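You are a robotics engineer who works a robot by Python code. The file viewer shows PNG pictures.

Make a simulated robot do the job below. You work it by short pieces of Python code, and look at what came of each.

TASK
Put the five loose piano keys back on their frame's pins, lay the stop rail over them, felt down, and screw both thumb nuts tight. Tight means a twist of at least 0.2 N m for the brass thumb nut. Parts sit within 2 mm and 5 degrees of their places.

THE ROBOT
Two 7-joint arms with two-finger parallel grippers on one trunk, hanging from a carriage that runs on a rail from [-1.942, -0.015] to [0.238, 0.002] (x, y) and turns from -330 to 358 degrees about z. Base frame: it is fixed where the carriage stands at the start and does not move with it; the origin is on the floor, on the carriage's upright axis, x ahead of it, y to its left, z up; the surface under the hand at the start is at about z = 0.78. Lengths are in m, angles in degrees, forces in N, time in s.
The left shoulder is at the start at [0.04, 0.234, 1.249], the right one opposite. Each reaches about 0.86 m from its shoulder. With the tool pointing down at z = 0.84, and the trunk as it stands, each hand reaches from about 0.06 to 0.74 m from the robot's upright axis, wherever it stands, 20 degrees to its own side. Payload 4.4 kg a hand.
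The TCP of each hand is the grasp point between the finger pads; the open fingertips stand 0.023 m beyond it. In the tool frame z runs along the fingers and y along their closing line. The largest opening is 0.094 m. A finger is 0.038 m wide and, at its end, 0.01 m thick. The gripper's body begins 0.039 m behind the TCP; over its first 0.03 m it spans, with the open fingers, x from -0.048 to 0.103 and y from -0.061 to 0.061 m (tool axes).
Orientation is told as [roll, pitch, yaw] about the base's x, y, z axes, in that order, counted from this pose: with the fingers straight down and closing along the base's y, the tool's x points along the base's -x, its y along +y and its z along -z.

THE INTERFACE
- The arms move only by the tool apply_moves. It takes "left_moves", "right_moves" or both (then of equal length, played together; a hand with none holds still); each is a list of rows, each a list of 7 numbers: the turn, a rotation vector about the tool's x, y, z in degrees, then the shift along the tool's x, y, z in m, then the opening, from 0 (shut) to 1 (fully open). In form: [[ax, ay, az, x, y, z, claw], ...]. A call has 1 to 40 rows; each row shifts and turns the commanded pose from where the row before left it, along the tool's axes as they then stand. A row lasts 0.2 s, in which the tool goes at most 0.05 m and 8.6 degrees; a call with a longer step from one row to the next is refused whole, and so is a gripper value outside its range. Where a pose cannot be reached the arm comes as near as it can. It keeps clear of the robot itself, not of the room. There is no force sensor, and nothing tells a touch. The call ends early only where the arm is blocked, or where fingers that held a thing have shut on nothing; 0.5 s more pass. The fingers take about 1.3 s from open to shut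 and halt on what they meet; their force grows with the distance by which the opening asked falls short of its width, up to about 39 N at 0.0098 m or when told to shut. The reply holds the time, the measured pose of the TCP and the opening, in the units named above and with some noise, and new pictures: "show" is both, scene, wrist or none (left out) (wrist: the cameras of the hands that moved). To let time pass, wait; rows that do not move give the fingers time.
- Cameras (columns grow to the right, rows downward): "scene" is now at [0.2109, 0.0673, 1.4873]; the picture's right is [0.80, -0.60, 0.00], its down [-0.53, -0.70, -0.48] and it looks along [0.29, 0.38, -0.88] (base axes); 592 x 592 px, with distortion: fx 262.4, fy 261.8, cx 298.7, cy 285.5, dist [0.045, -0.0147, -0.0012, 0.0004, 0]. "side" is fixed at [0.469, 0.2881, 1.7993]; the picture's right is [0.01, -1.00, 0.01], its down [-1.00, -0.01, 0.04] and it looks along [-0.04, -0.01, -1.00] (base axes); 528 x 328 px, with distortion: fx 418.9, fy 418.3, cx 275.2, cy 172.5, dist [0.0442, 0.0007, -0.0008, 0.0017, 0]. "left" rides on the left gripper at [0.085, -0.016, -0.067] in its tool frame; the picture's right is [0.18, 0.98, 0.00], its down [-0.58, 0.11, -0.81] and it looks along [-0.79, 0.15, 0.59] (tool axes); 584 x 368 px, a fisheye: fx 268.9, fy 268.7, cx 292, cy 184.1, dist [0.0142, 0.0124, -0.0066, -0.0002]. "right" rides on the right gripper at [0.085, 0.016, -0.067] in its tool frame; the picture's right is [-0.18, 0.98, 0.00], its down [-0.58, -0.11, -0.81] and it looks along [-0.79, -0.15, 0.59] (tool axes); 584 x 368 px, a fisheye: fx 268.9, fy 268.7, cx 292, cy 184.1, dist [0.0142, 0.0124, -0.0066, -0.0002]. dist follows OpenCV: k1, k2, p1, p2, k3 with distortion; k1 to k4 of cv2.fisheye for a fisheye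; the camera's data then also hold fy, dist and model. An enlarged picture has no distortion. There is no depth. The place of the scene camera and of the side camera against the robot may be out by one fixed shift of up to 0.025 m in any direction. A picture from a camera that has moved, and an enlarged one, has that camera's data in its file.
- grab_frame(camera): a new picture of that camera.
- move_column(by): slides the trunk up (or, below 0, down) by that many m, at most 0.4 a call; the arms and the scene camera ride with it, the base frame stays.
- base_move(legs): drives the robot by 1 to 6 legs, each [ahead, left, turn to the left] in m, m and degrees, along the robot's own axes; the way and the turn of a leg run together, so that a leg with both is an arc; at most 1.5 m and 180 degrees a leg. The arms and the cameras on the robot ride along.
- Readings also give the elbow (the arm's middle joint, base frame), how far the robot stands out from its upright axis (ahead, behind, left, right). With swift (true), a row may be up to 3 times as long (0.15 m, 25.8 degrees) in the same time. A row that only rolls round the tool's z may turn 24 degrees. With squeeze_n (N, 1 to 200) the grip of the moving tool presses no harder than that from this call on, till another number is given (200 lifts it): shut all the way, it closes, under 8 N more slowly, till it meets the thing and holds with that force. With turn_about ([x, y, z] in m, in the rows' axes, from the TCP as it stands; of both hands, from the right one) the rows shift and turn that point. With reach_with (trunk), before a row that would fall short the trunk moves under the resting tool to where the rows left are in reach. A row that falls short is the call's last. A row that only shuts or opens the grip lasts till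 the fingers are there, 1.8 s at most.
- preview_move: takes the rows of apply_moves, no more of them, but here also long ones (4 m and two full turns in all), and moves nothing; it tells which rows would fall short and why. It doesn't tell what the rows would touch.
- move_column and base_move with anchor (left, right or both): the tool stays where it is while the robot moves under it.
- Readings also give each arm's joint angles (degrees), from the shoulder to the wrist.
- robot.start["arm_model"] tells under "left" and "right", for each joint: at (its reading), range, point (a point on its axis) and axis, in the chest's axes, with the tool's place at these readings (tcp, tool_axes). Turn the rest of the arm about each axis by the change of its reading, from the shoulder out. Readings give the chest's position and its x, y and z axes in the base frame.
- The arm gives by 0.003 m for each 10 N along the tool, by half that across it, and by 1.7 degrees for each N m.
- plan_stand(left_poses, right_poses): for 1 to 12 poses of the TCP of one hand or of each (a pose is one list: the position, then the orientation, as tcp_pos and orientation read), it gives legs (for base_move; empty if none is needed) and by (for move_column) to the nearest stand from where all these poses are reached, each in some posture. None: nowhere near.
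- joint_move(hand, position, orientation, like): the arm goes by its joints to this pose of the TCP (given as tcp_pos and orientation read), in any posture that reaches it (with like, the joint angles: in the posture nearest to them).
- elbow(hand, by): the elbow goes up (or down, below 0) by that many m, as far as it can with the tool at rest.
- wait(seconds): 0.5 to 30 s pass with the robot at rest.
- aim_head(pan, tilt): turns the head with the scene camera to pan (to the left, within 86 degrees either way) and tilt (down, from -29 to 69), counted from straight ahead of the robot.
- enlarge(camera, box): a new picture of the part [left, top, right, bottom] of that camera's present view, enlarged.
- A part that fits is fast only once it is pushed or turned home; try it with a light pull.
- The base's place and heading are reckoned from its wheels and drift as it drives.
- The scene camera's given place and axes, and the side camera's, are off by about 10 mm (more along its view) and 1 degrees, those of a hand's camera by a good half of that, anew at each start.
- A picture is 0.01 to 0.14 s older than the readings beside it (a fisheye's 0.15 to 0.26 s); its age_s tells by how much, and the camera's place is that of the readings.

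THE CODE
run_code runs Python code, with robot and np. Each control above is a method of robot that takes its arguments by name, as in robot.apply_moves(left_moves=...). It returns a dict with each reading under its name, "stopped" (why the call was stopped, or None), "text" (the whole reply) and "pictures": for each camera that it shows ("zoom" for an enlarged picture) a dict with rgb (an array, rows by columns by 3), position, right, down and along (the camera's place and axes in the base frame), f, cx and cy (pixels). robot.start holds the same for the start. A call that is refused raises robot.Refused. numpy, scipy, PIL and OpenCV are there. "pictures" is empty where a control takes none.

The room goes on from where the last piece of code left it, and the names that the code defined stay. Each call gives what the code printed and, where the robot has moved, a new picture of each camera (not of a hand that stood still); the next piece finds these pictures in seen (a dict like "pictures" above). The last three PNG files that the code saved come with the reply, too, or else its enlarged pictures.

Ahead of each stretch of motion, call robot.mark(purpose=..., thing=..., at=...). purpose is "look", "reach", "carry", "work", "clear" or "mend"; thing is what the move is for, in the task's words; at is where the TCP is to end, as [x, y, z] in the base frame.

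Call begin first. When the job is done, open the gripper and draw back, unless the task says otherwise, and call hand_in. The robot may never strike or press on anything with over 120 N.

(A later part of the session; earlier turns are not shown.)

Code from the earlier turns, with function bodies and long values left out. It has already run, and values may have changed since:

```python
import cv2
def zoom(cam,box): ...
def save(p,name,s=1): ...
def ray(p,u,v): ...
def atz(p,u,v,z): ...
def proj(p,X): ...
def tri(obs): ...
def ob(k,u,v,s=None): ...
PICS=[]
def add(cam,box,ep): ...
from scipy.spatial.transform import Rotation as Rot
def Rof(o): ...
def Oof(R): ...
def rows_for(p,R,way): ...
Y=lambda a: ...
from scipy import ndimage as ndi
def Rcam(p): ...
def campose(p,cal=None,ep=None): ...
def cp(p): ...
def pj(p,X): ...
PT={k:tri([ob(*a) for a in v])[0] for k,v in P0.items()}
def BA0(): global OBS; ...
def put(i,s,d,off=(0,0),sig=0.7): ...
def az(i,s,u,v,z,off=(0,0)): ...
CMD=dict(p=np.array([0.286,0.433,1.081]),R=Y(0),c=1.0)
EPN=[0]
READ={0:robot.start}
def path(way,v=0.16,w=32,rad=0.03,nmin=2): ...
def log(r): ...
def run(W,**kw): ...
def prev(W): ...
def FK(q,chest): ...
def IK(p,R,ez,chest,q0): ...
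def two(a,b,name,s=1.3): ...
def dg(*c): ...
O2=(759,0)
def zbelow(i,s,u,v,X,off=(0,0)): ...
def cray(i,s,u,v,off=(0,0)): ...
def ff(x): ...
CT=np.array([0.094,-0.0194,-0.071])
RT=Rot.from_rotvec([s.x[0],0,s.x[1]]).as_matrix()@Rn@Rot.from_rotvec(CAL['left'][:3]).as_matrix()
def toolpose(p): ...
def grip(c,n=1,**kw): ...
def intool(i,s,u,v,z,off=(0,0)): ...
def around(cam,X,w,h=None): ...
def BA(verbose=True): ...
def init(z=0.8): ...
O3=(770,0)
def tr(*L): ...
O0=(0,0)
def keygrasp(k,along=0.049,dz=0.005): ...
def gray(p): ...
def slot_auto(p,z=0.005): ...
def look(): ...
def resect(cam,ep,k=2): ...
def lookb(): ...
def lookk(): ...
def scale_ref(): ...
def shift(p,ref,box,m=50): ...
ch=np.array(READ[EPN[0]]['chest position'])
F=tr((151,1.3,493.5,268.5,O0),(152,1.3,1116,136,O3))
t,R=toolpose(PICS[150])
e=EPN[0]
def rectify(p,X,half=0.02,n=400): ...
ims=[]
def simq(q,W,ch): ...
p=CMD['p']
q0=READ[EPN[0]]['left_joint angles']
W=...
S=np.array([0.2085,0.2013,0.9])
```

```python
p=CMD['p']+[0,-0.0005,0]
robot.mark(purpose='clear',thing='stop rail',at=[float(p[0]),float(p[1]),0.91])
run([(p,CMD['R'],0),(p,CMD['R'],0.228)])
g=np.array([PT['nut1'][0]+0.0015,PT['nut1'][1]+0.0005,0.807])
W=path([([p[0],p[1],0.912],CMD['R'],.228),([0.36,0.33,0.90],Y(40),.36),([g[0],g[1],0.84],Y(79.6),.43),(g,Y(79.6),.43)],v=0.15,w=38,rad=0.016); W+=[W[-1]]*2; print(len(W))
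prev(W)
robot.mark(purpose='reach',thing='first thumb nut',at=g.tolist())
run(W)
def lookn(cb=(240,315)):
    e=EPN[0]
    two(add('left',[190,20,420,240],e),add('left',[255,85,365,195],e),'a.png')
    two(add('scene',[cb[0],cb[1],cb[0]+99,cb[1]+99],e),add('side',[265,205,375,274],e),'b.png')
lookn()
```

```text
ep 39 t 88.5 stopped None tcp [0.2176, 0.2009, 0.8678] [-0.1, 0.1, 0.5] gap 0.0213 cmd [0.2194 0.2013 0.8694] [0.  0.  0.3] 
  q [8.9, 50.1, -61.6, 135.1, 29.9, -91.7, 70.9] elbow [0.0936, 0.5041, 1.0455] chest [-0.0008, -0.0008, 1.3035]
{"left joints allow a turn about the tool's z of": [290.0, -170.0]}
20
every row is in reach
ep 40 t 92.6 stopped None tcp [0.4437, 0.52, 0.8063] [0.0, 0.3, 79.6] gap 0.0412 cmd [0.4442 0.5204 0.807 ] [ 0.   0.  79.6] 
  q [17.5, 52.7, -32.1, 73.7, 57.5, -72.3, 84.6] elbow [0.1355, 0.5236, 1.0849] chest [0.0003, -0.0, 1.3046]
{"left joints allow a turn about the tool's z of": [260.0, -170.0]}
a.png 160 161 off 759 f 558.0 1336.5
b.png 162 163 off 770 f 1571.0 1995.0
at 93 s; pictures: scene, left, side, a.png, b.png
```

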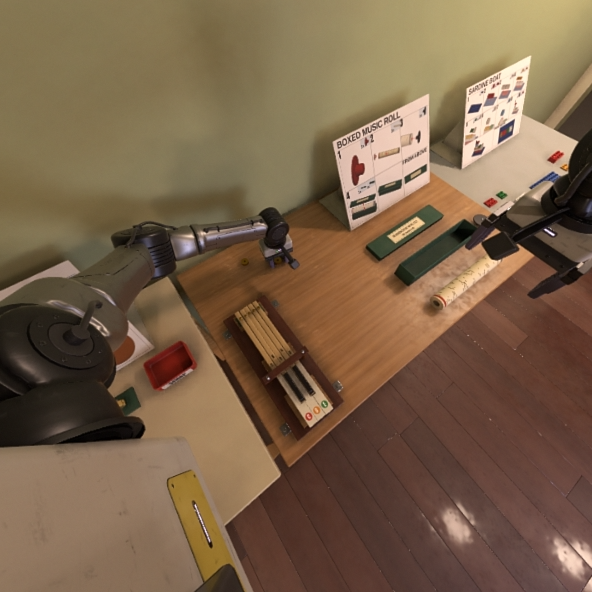

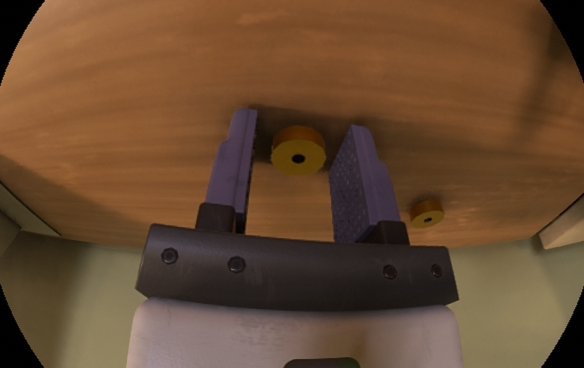

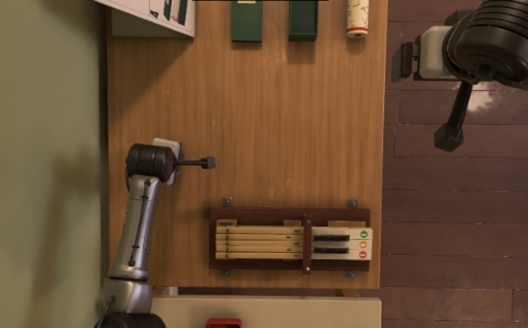

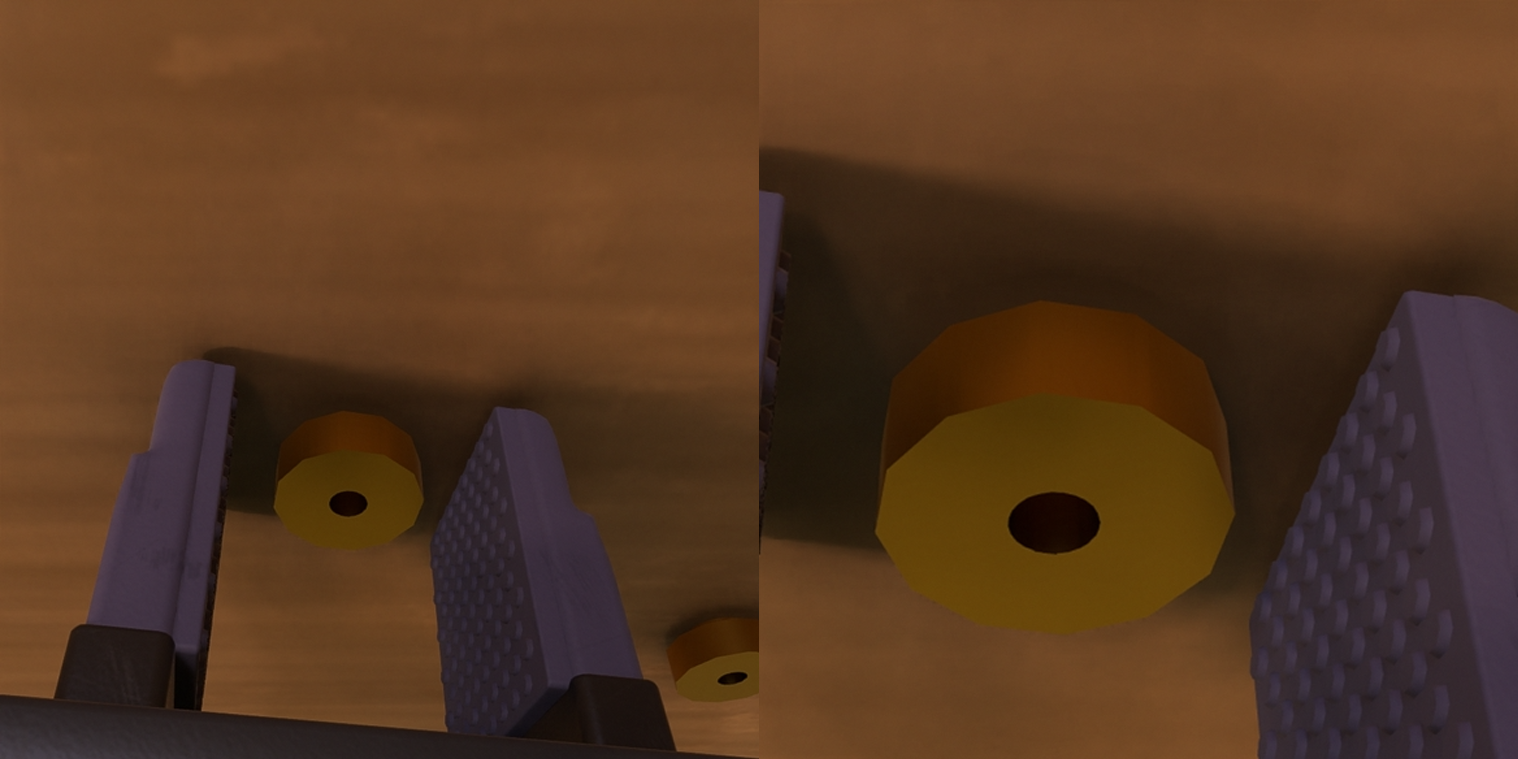

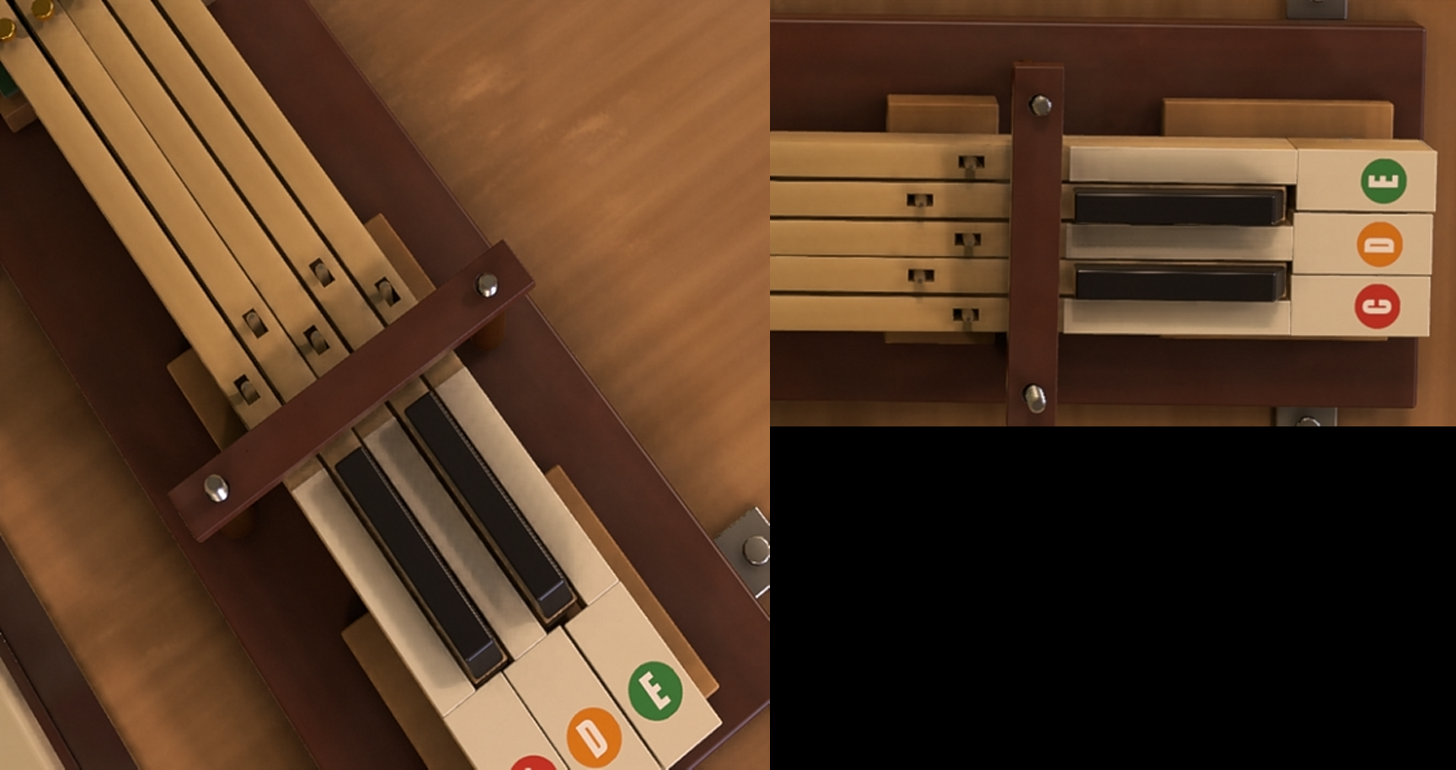

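```python
V=[(1046,393),(1141,407),(1211,453),(1235,513),(1211,574),(1147,618),(1064,634),(979,621),(911,583),(875,528),(887,468),(950,416)]
def nutfit(i,V,z,off=O2):
    P=np.array([intool(i,1.3,*q,z,off) for q in V]); c=P.mean(0); w=(P[:,0]-c[0])+1j*(P[:,1]-c[1]); return c,np.abs(w).mean()*2,np.degrees(np.angle((w**12).sum()))/12
t,R=toolpose(PICS[161]); print(t,R.T@(PT['nut1']-t))
for z in(0.012,0.013,0.014): print(nutfit(161,V,z))
X=intool(161,1.3,1046,393,0.013,O2); dd=RT@cray(161,1.3,1044,301,O2); print('head bottom',CT+dd*((X[:2]-CT[:2])@dd[:2])/(dd[:2]@dd[:2]))
put(160,1.3,dict(nut2=(732,678))); put(161,1.3,dict(nut1=(1054,524)),off=O2)
print('rail corners',tr((162,1.3,503,239,O0),(163,1.3,1014,68,O3)),tr((162,1.3,535,283,O0),(163,1.3,1064,69,O3)))
```

```text
[0.4411 0.5213 0.8055] [ 0.001  -0.002   0.0141]
(array([ 0.0028, -0.0002,  0.012 ]), np.float64(0.025659245160679047), np.float64(-14.475444299416395))
(array([0.0017, 0.    , 0.013 ]), np.float64(0.02596839269273542), np.float64(-14.475444299416397))
(array([0.0006, 0.0003, 0.014 ]), np.float64(0.0262775402247918), np.float64(-14.475444299416395))
head bottom [ 0.0141 -0.0032  0.0221]
rail corners (array([0.327 , 0.211 , 0.8652]), [np.float64(0.00030750024945972273), np.float64(0.00030750024945978274)]) (array([0.3268, 0.1929, 0.8646]), [np.float64(0.0003027641515275939), np.float64(0.00030276415152746025)])
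at 93 s; pictures: none, as the robot has not moved
```

```python
e=EPN[0]
a=add('side',[265,208,353,263],e); b=add('side',[265,228,353,283],e); two(a,b,'a.png',1.45)
p=PICS[162]; save(np.hstack([cv2.resize(p['rgb'][160:280,315:435],None,fx=6,fy=6,interpolation=cv2.INTER_CUBIC),cv2.resize(p['rgb'][320:440,110:230],None,fx=6,fy=6,interpolation=cv2.INTER_CUBIC)]),'b.png')
g=robot.grab_frame(camera='right')['pictures']['right']; print(proj(g,[PT['studP'],PT['studM']]))
```

```text
a.png 164 165 off 766 f 2499.8 2503.7
[[ 362.4843 -195.3315]
 [ 239.8034  602.245 ]]
at 93 s; pictures: a.png, b.png
```

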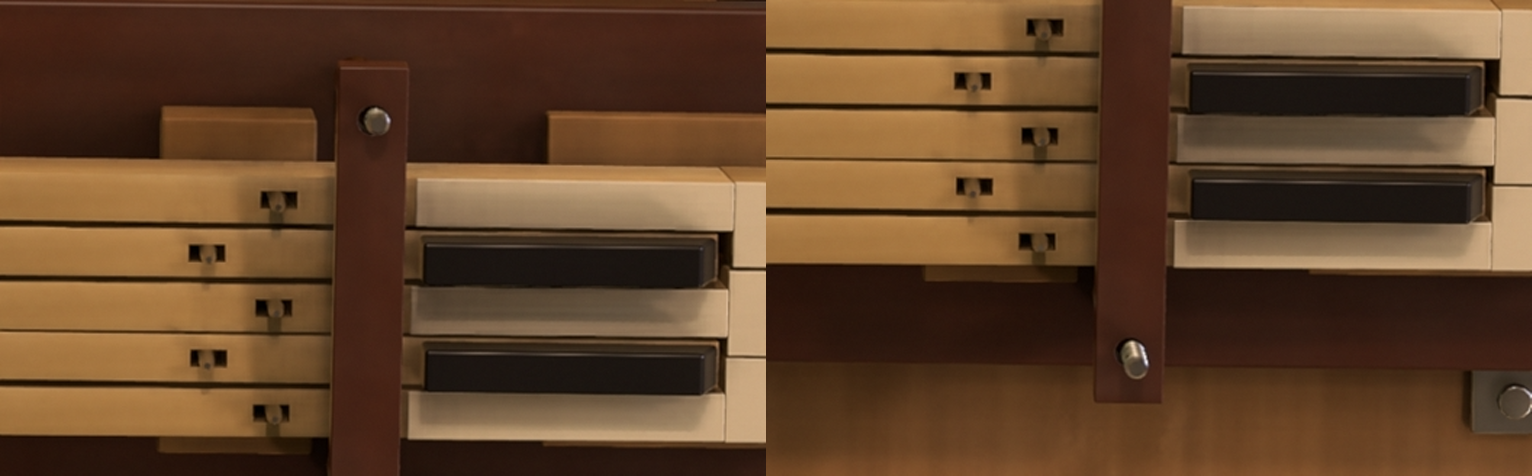

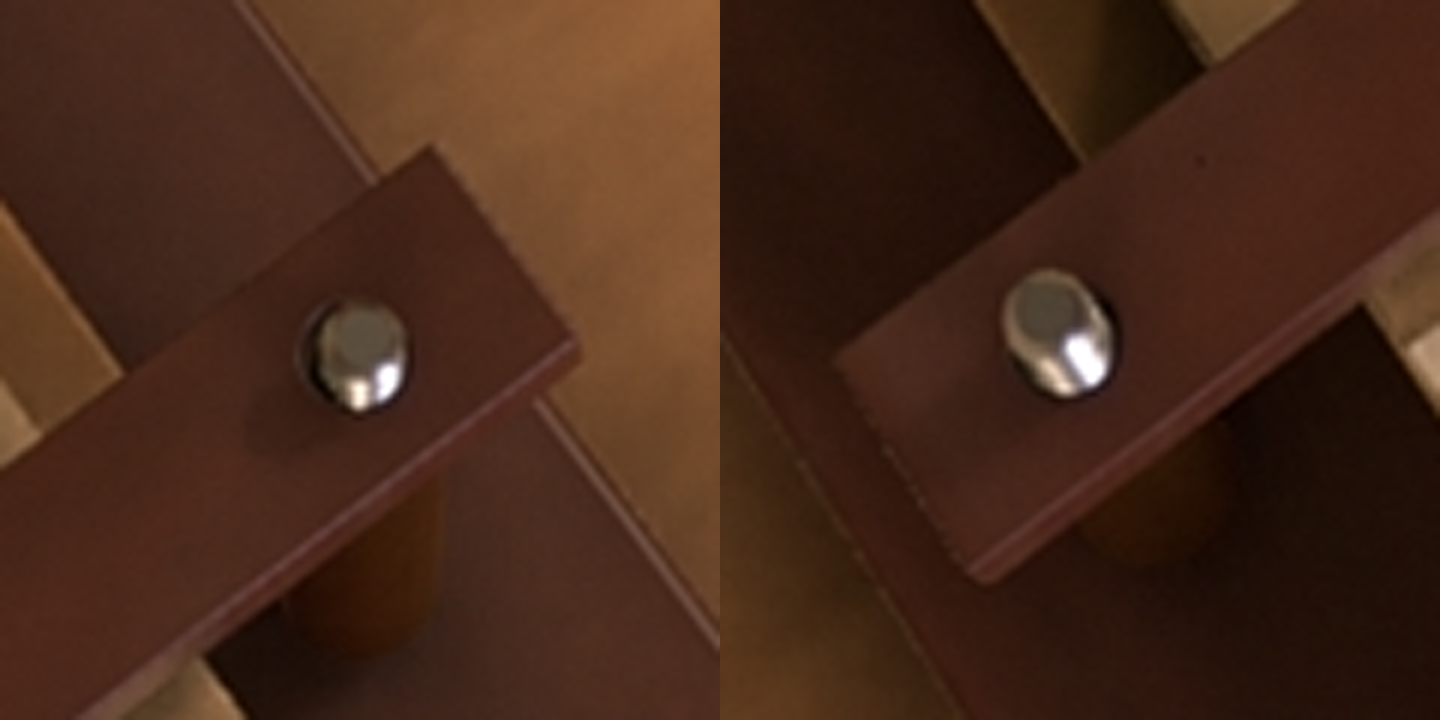

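```python
def c6(u,v,x0,y0): return (162,1,x0+(u+.5)/6-.5,y0+(v+.5)/6-.5,O0)
O4=(766,0)
print('+x back',tr(c6(433,145,315,160),(164,1.45,338,67,O0)))
print('+x front',tr(c6(578,338,315,160),(164,1.45,409,68,O0)))
print('-x back',tr(c6(833-720,357,110,320),(165,1.45,1094,402,O4)))
print('-x front',tr(c6(972-720,575,110,320),(165,1.45,1162,403,O4)))
print('studP',tr(c6(363,335,315,160),(164,1.45,376,124,O0)),'studM',tr(c6(1045-720,308,110,320),(165,1.45,1137,368,O4)))
for k,a,b in(('C',(246,390),(271,413)),('Cs',(255,323),(209,358)),('D',(316,340),(274,307.5)),('Ds',(321,273),(206.5,253)),('E',(387,291),(279,200))): print(k,tr((162,1.3,*a,O0),(164,1.45,*b,O0))[0],PT['t'+k])
```

```text
+x back (array([0.3272, 0.2111, 0.8641]), [np.float64(0.0001876687217206997), np.float64(0.00018766872172067305)])
+x front (array([0.3272, 0.1932, 0.8653]), [np.float64(0.00012930802562118984), np.float64(0.0001293080256212858)])
-x back (array([0.1922, 0.2106, 0.8551]), [np.float64(9.075142973449803e-05), np.float64(9.075142973453352e-05)])
-x front (array([0.1922, 0.1928, 0.8551]), [np.float64(0.00013097974232051342), np.float64(0.00013097974232048425)])
studP (array([0.3138, 0.2016, 0.871 ]), [np.float64(0.00020129704231736326), np.float64(0.00020129704231738004)]) studM (array([0.2061, 0.2011, 0.8721]), [np.float64(6.445162767633331e-05), np.float64(6.445162767643335e-05)])
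C [0.2311 0.2256 0.8415] [0.2316 0.2251 0.8484]
Cs [0.2458 0.2423 0.8423] [0.2456 0.2432 0.8484]
D [0.2594 0.2254 0.8418] [0.2598 0.2252 0.8485]
Ds [0.2737 0.2434 0.8414] [0.2738 0.2433 0.8485]
E [0.2883 0.2246 0.8427] [0.288  0.2253 0.8485]
at 93 s; pictures: none, as the robot has not moved
```

```python
NUT1=(CMD['p'].copy(),CMD['R'].copy())
p=CMD['p']; g=np.array([0.3045,0.2015,0.8765])
W=path([([p[0],p[1],0.84],CMD['R'],.43),([0.35,0.30,0.905],Y(15),.32),([g[0],g[1],0.905],Y(0.1),.3),(g,Y(0.1),.3)],v=0.14,w=38,rad=0.016); W+=[W[-1]]*3; print(len(W))
prev(W)
robot.mark(purpose='mend',thing='stop rail',at=g.tolist())
run(W); lookn()
```

```text
20
every row is in reach
ep 41 t 96.7 stopped None tcp [0.3029, 0.2027, 0.8772] [-0.1, -0.1, 0.3] gap 0.0293 cmd [0.3045 0.2015 0.8765] [0.  0.  0.1] 
  q [17.3, 46.0, -56.5, 126.2, 38.8, -93.4, 63.6] elbow [0.1384, 0.4837, 1.0404] chest [-0.0003, -0.0003, 1.3036]
{"left joints allow a turn about the tool's z of": [280.0, -180.0]}
a.png 166 167 off 759 f 558.0 1336.5
b.png 168 169 off 770 f 1571.0 1995.0
at 97 s; pictures: scene, left, side, a.png, b.png
```

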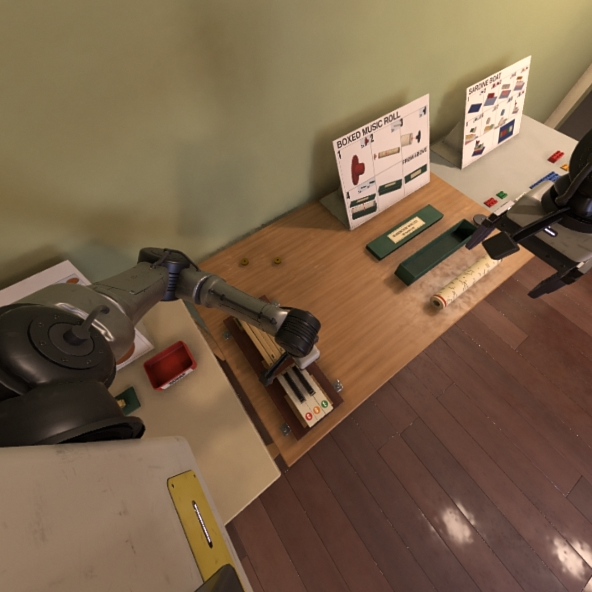

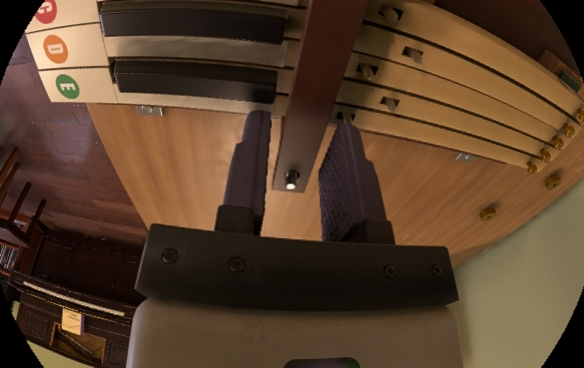

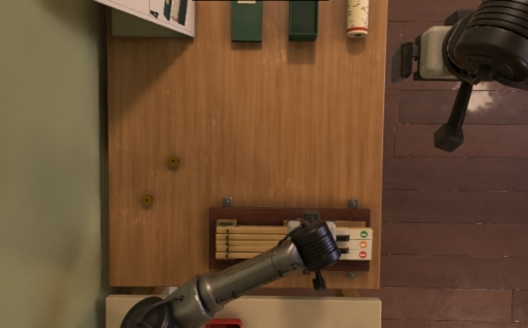

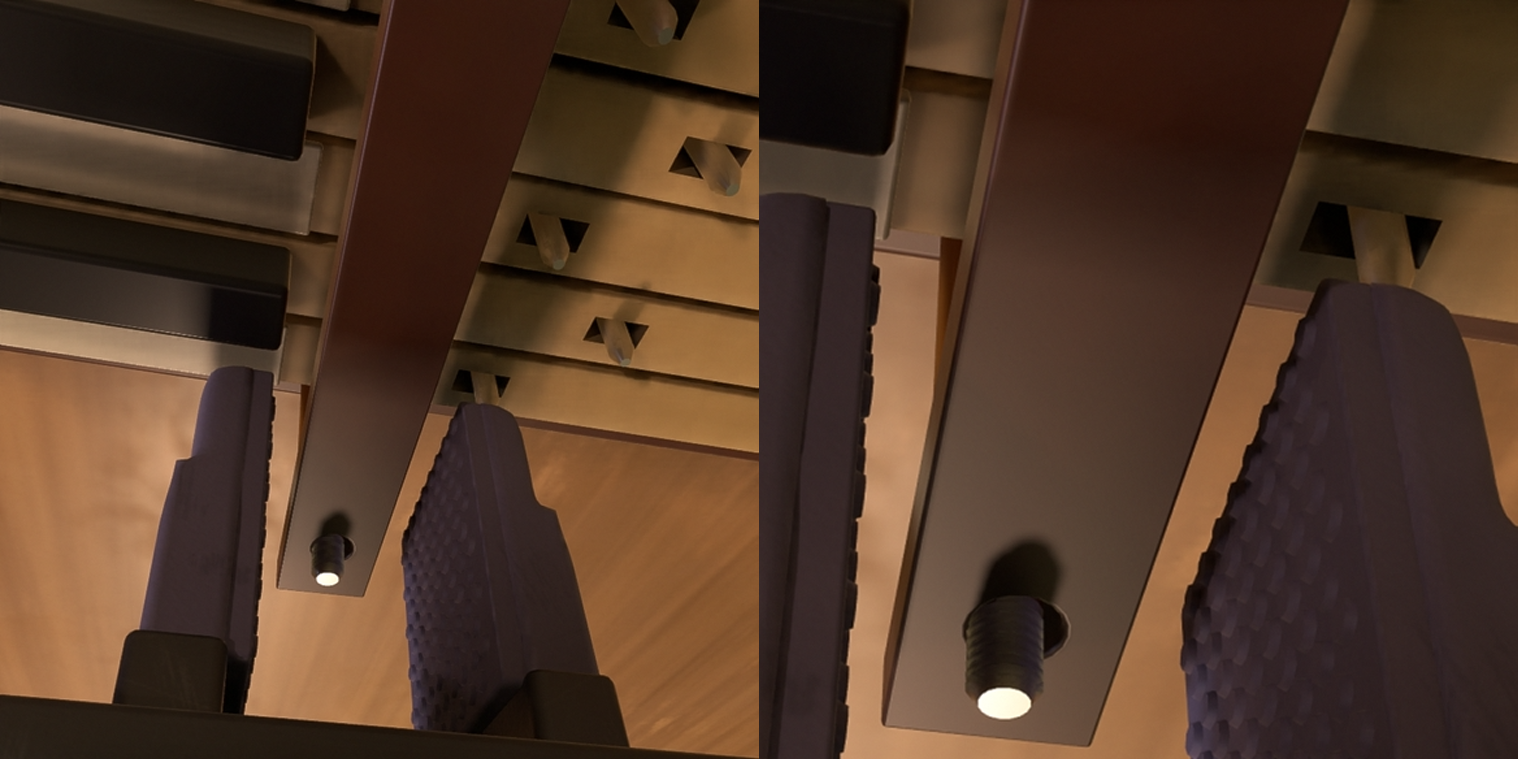

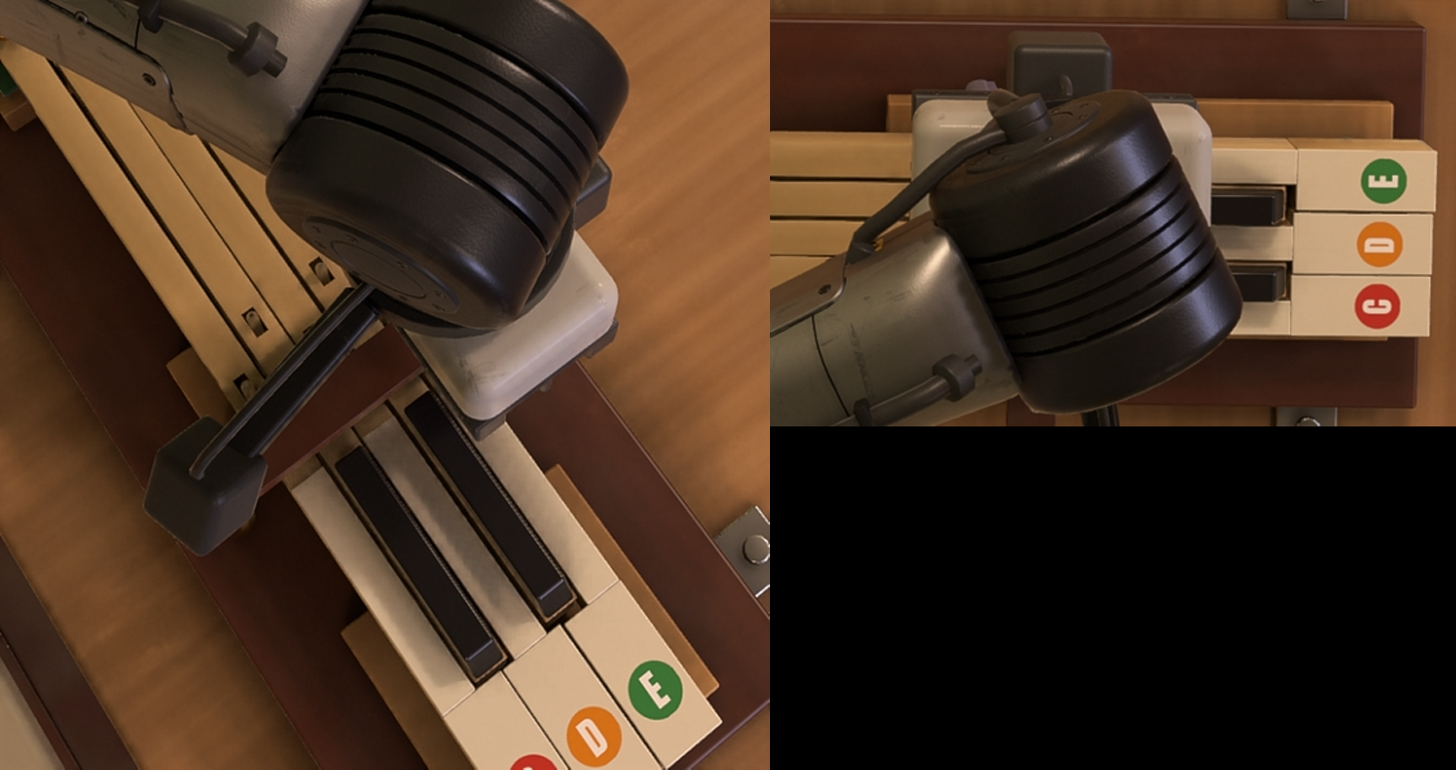

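```python
put(167,1.3,dict(studP=(1004.5,703)),off=O2); put(166,1.3,dict(tD=(559,265),tDs=(626,362),tCs=(732,190),tC=(664,35)),sig=1.2)
resect('left',41)
t,R=toolpose(PICS[167]); print(t,Oof(R),'stud in tool',R.T@(PT['studP']-t),R.T@(PT['studM']-t))
print(az(167,1.3,1016.5,630,0.863,O2),az(167,1.3,885,725,0.864,O2),az(167,1.3,1090,746,0.864,O2))
```

```text
resect left 41 [-0.05  0.14 -0.24] [-0.57 -1.04 -0.24] max 0.6
[0.3024 0.2025 0.8754] [ 0.0327 -0.0566 -0.0384] stud in tool [-0.0115 -0.0012  0.006 ] [ 0.0963 -0.0017  0.0058]
[0.313 0.202 0.863] [0.3263 0.1934 0.864 ] [0.3261 0.2107 0.864 ]
at 97 s; pictures: none, as the robot has not moved
```

```python
q=CMD['p']+[0,-0.0011,0]; Rq=Y(0.3)
run([(q,Rq,0.26),(q,Rq,0.22),(q,Rq,0.18),(q,Rq,0.18)])
a=add('left',[255,85,365,195],EPN[0])
grip(0.235)
b=add('left',[255,85,365,195],EPN[0]); two(a,b,'a.png')
```

```text
ep 42 t 97.8 stopped None tcp [0.3034, 0.1997, 0.8772] [0.0, -0.1, 0.3] gap 0.018 cmd [0.3045 0.2004 0.8765] [0.  0.  0.3] 
  q [17.3, 45.7, -56.6, 126.1, 38.7, -93.6, 63.7] elbow [0.1361, 0.4861, 1.0422] chest [-0.0003, -0.0002, 1.3036]
{"left joints allow a turn about the tool's z of": [280.0, -180.0]}
ep 43 t 98.6 stopped None tcp [0.3034, 0.1997, 0.8772] [0.0, -0.1, 0.3] gap 0.0222 cmd [0.3045 0.2004 0.8765] [0.  0.  0.3] 
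  q [17.3, 45.7, -56.6, 126.1, 38.7, -93.6, 63.7] elbow [0.1361, 0.4861, 1.0422] chest [-0.0003, -0.0002, 1.3036]
{"left joints allow a turn about the tool's z of": [280.0, -180.0]}
a.png 170 171 off 759 f 1336.5 1336.5
at 99 s; pictures: scene, left, side, a.png
```

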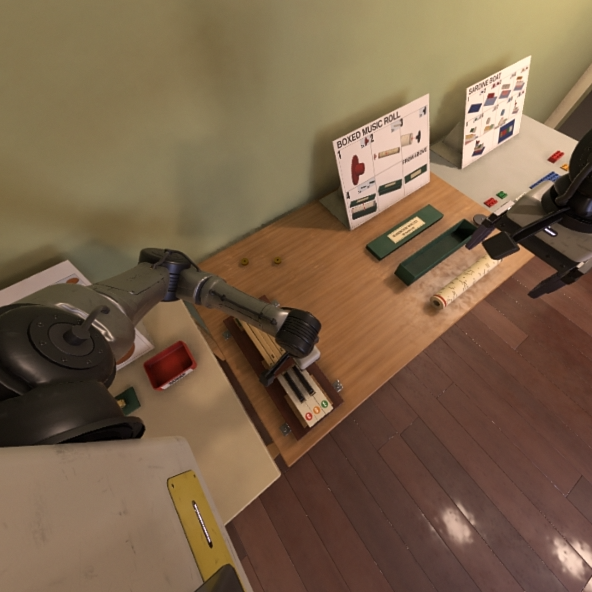

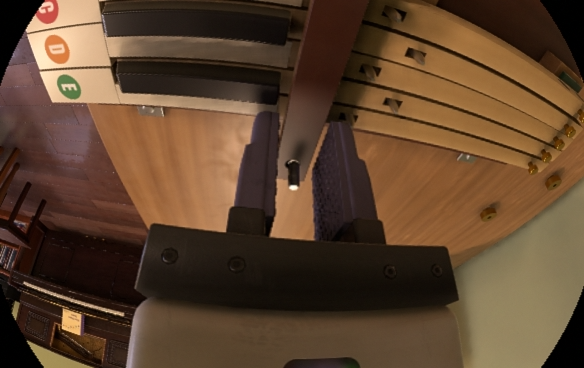

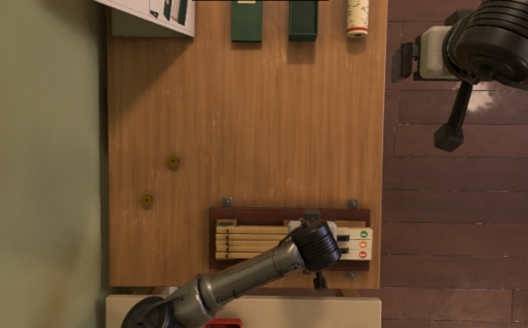

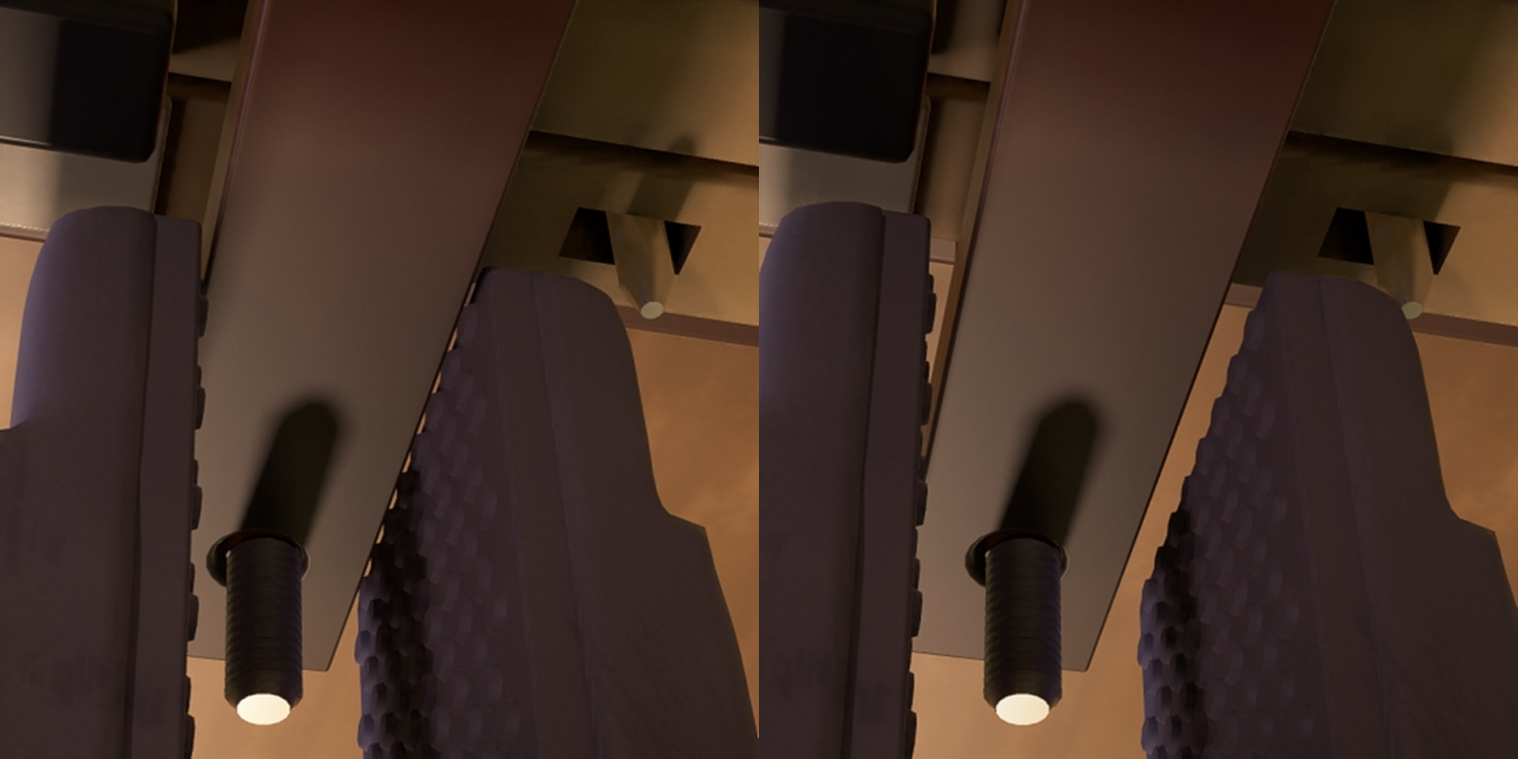

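```python
put(171,1.3,dict(studP=(1022.5,709),tE=(1412,310)),off=O2); resect('left',43)
h=zbelow(171,1.3,1017,562,PT['studP'],O2); print(h)
assert h[2]<0.856
p=CMD['p']; g=NUT1[0]+NUT1[1]@[0.0008,0,0]
W=path([([p[0],p[1],0.908],CMD['R'],.24),([0.36,0.31,0.90],Y(35),.36),([g[0],g[1],0.84],Y(79.6),.42),(g,Y(79.6),.42)],v=0.15,w=38,rad=0.012); W+=[W[-1]]*2; print(len(W))
prev(W)
robot.mark(purpose='reach',thing='first thumb nut',at=g.tolist())
run(W); grip(0.0,2); lookn()
```

```text
resect left 43 [-0.04  0.1  -0.13] [-0.43 -0.91 -0.37] max 0.3
[0.3139 0.2008 0.8549]
18
every row is in reach
ep 44 t 102.3 stopped None tcp [0.4432, 0.5197, 0.8071] [-0.2, 0.0, 79.7] gap 0.0387 cmd [0.4441 0.5197 0.807 ] [ 0.   0.  79.6] 
  q [16.3, 51.9, -29.7, 74.3, 56.2, -73.2, 84.5] elbow [0.1352, 0.5202, 1.0799] chest [-0.0003, -0.0002, 1.3036]
{"left joints allow a turn about the tool's z of": [260.0, -170.0]}
ep 45 t 103.3 stopped None tcp [0.443, 0.5197, 0.807] [-0.2, 0.0, 79.7] gap 0.0248 cmd [0.4441 0.5197 0.807 ] [ 0.   0.  79.6] 
  q [16.3, 51.9, -29.7, 74.3, 56.1, -73.2, 84.5] elbow [0.1352, 0.5202, 1.0799] chest [-0.0003, -0.0002, 1.3036]
{"left joints allow a turn about the tool's z of": [260.0, -170.0]}
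a.png 172 173 off 759 f 558.0 1336.5
b.png 174 175 off 770 f 1571.0 1995.0
at 103 s; pictures: scene, left, side, a.png, b.png
```

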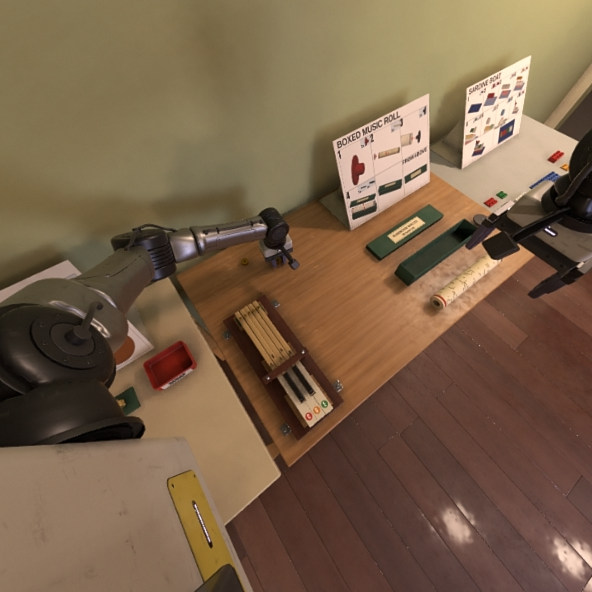

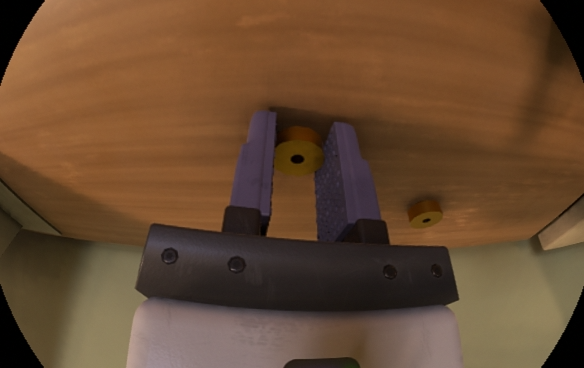

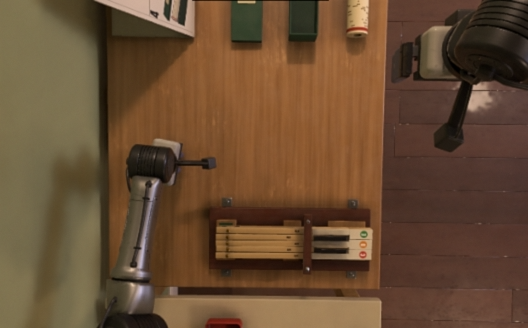

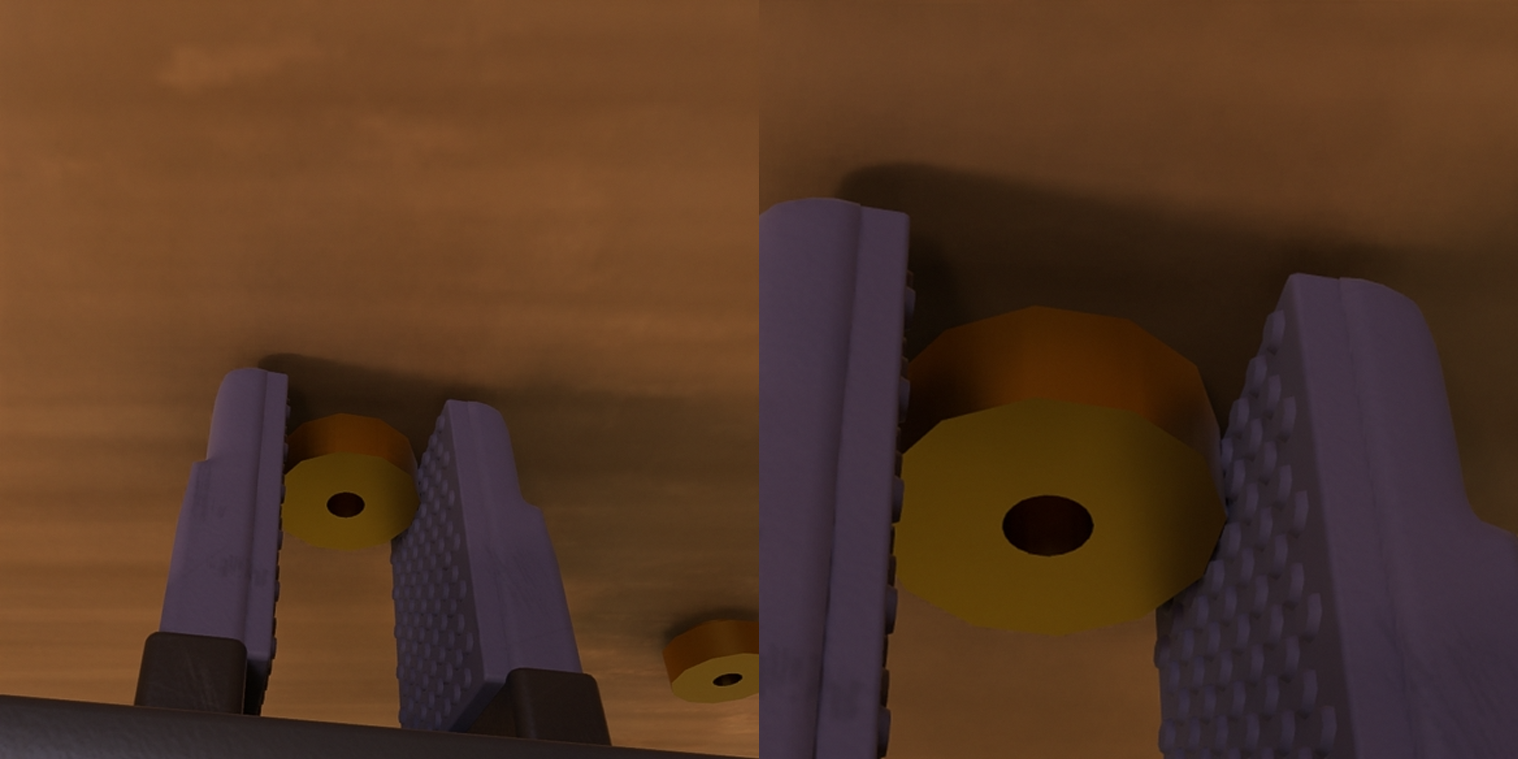

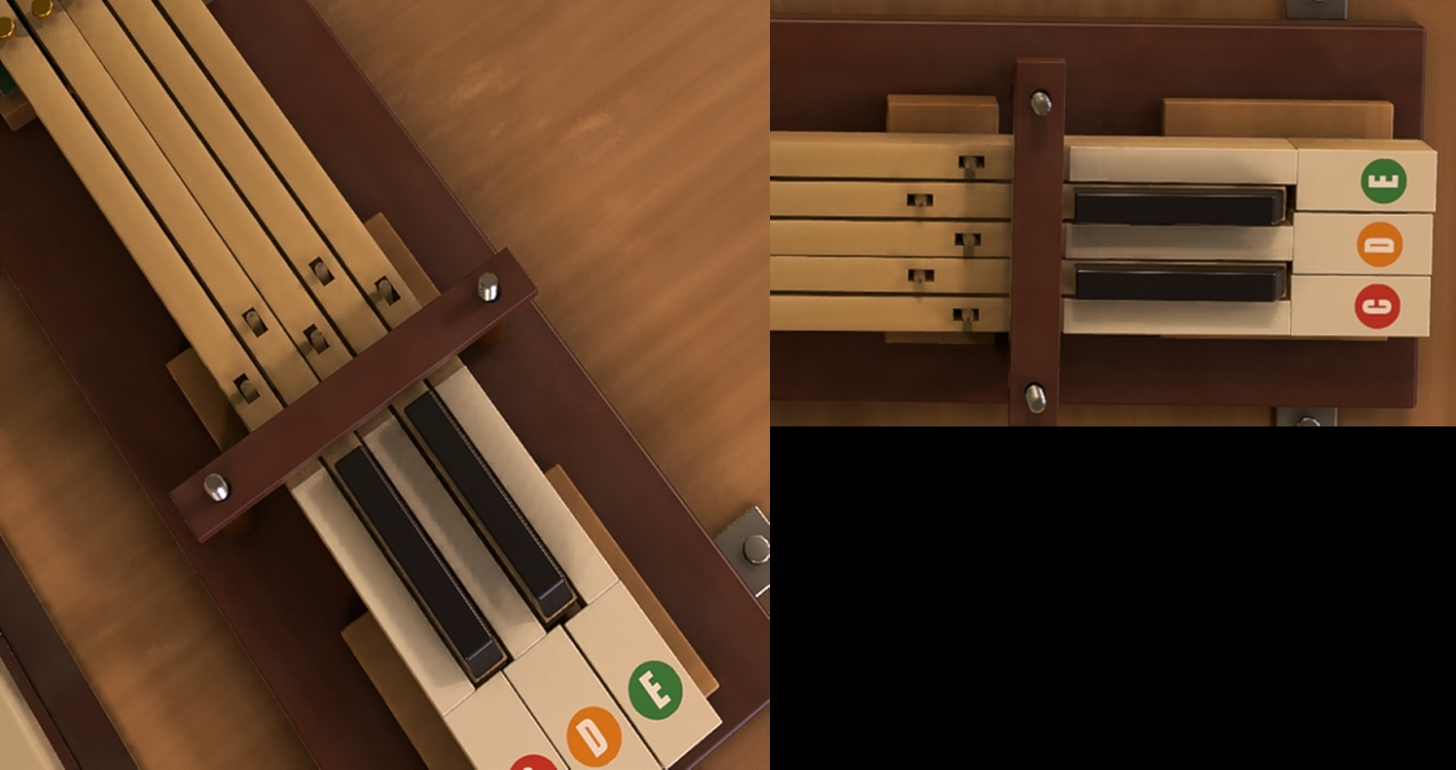

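```python
print(tr((174,1.3,505,248,O0),(175,1.3,1016,62,O3)),tr((174,1.3,537,290,O0),(175,1.3,1065,63,O3)))
nT=intool(173,1.3,1048,526.5,0.0135,O2); print(nT)
tg=np.array([0.3165,0.2015,0.902]); p=CMD['p']
W=path([([p[0],p[1]-0.005,0.845],CMD['R'],0),([0.345,0.27,0.908],Y(96),0),([tg[0],tg[1],0.912],Y(100),0),(tg,Y(100),0)],v=0.12,rad=0.02); W+=[W[-1]]*3; print(len(W),tg)
prev(W+[(tg,Y(y),0) for y in np.linspace(100,-230,15)[1:]])
robot.mark(purpose='carry',thing='first thumb nut',at=[float(tg[0]),float(tg[1]),0.895])
run(W); lookn()
```

```text
(array([0.3275, 0.2097, 0.8549]), [np.float64(1.990867498186035e-05), np.float64(1.9908674981884387e-05)]) (array([0.3275, 0.1919, 0.8553]), [np.float64(8.279862760923067e-05), np.float64(8.279862760914052e-05)])
[ 0.0006 -0.0002  0.0135]
21 [0.3165 0.2015 0.902 ]
every row is in reach
ep 46 t 107.6 stopped None tcp [0.3156, 0.2009, 0.9018] [-0.1, 0.1, 100.1] gap 0.0248 cmd [0.3165 0.2015 0.902 ] [  0.   0. 100.] 
  q [8.2, 37.6, -39.4, 127.6, 35.2, -105.1, 153.0] elbow [0.1077, 0.4464, 1.0044] chest [-0.0003, -0.0002, 1.304]
{"left joints allow a turn about the tool's z of": [360.0, -40.0]}
a.png 176 177 off 759 f 558.0 1336.5
b.png 178 179 off 770 f 1571.0 1995.0
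at 108 s; pictures: scene, left, side, a.png, b.png
```

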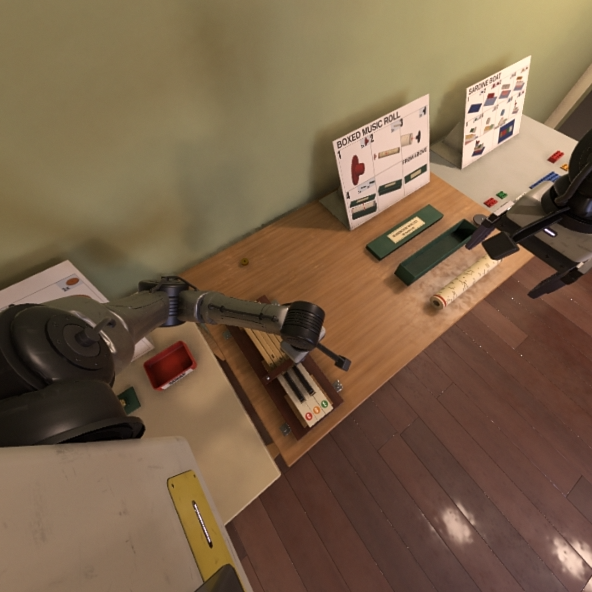

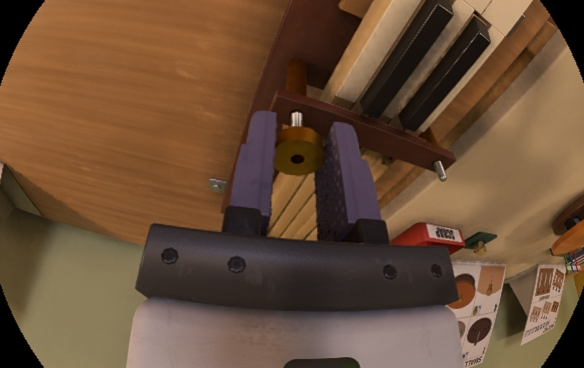

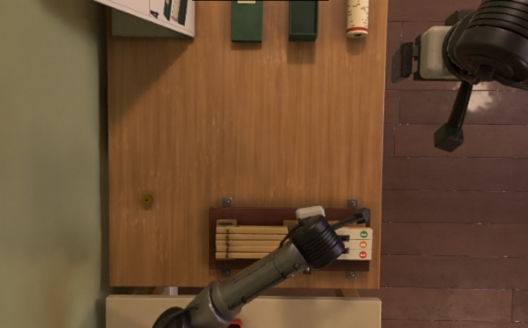

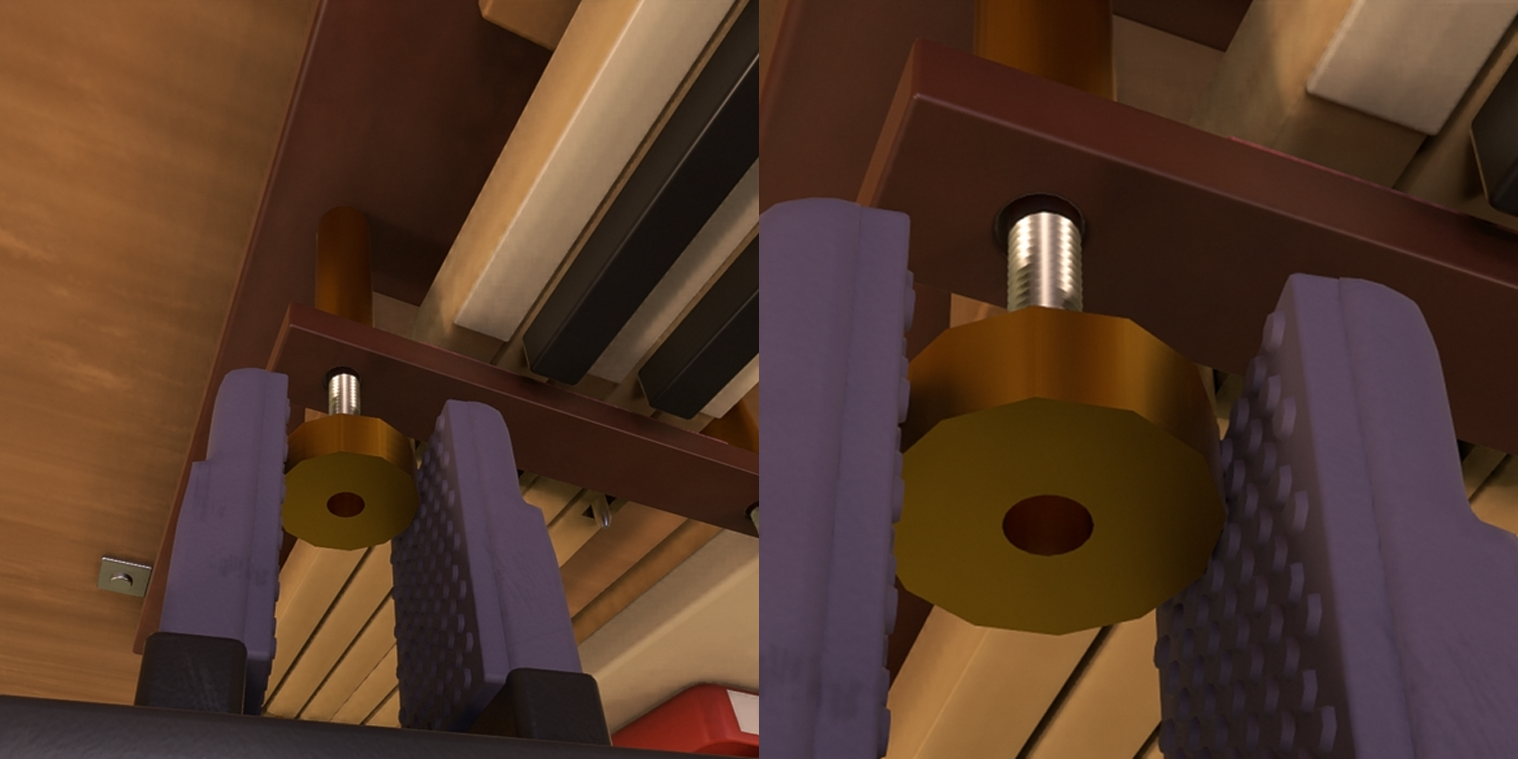

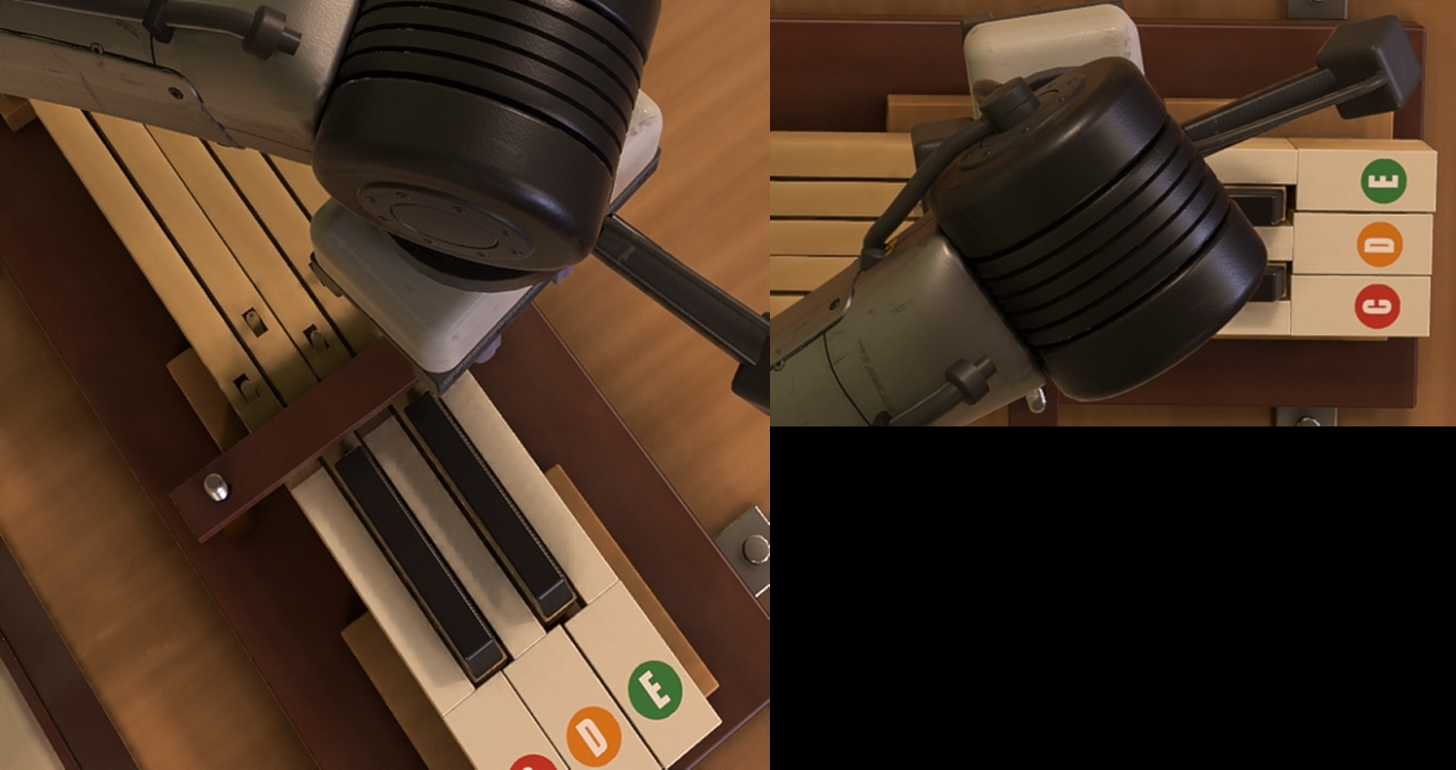

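```python
e=EPN[0]
two(add('left',[370,120,470,200],e),add('left',[400,0,520,60],e),'a.png')
```

```text
a.png 180 181 off 759 f 1192.7 613.0
at 108 s; pictures: a.png
```

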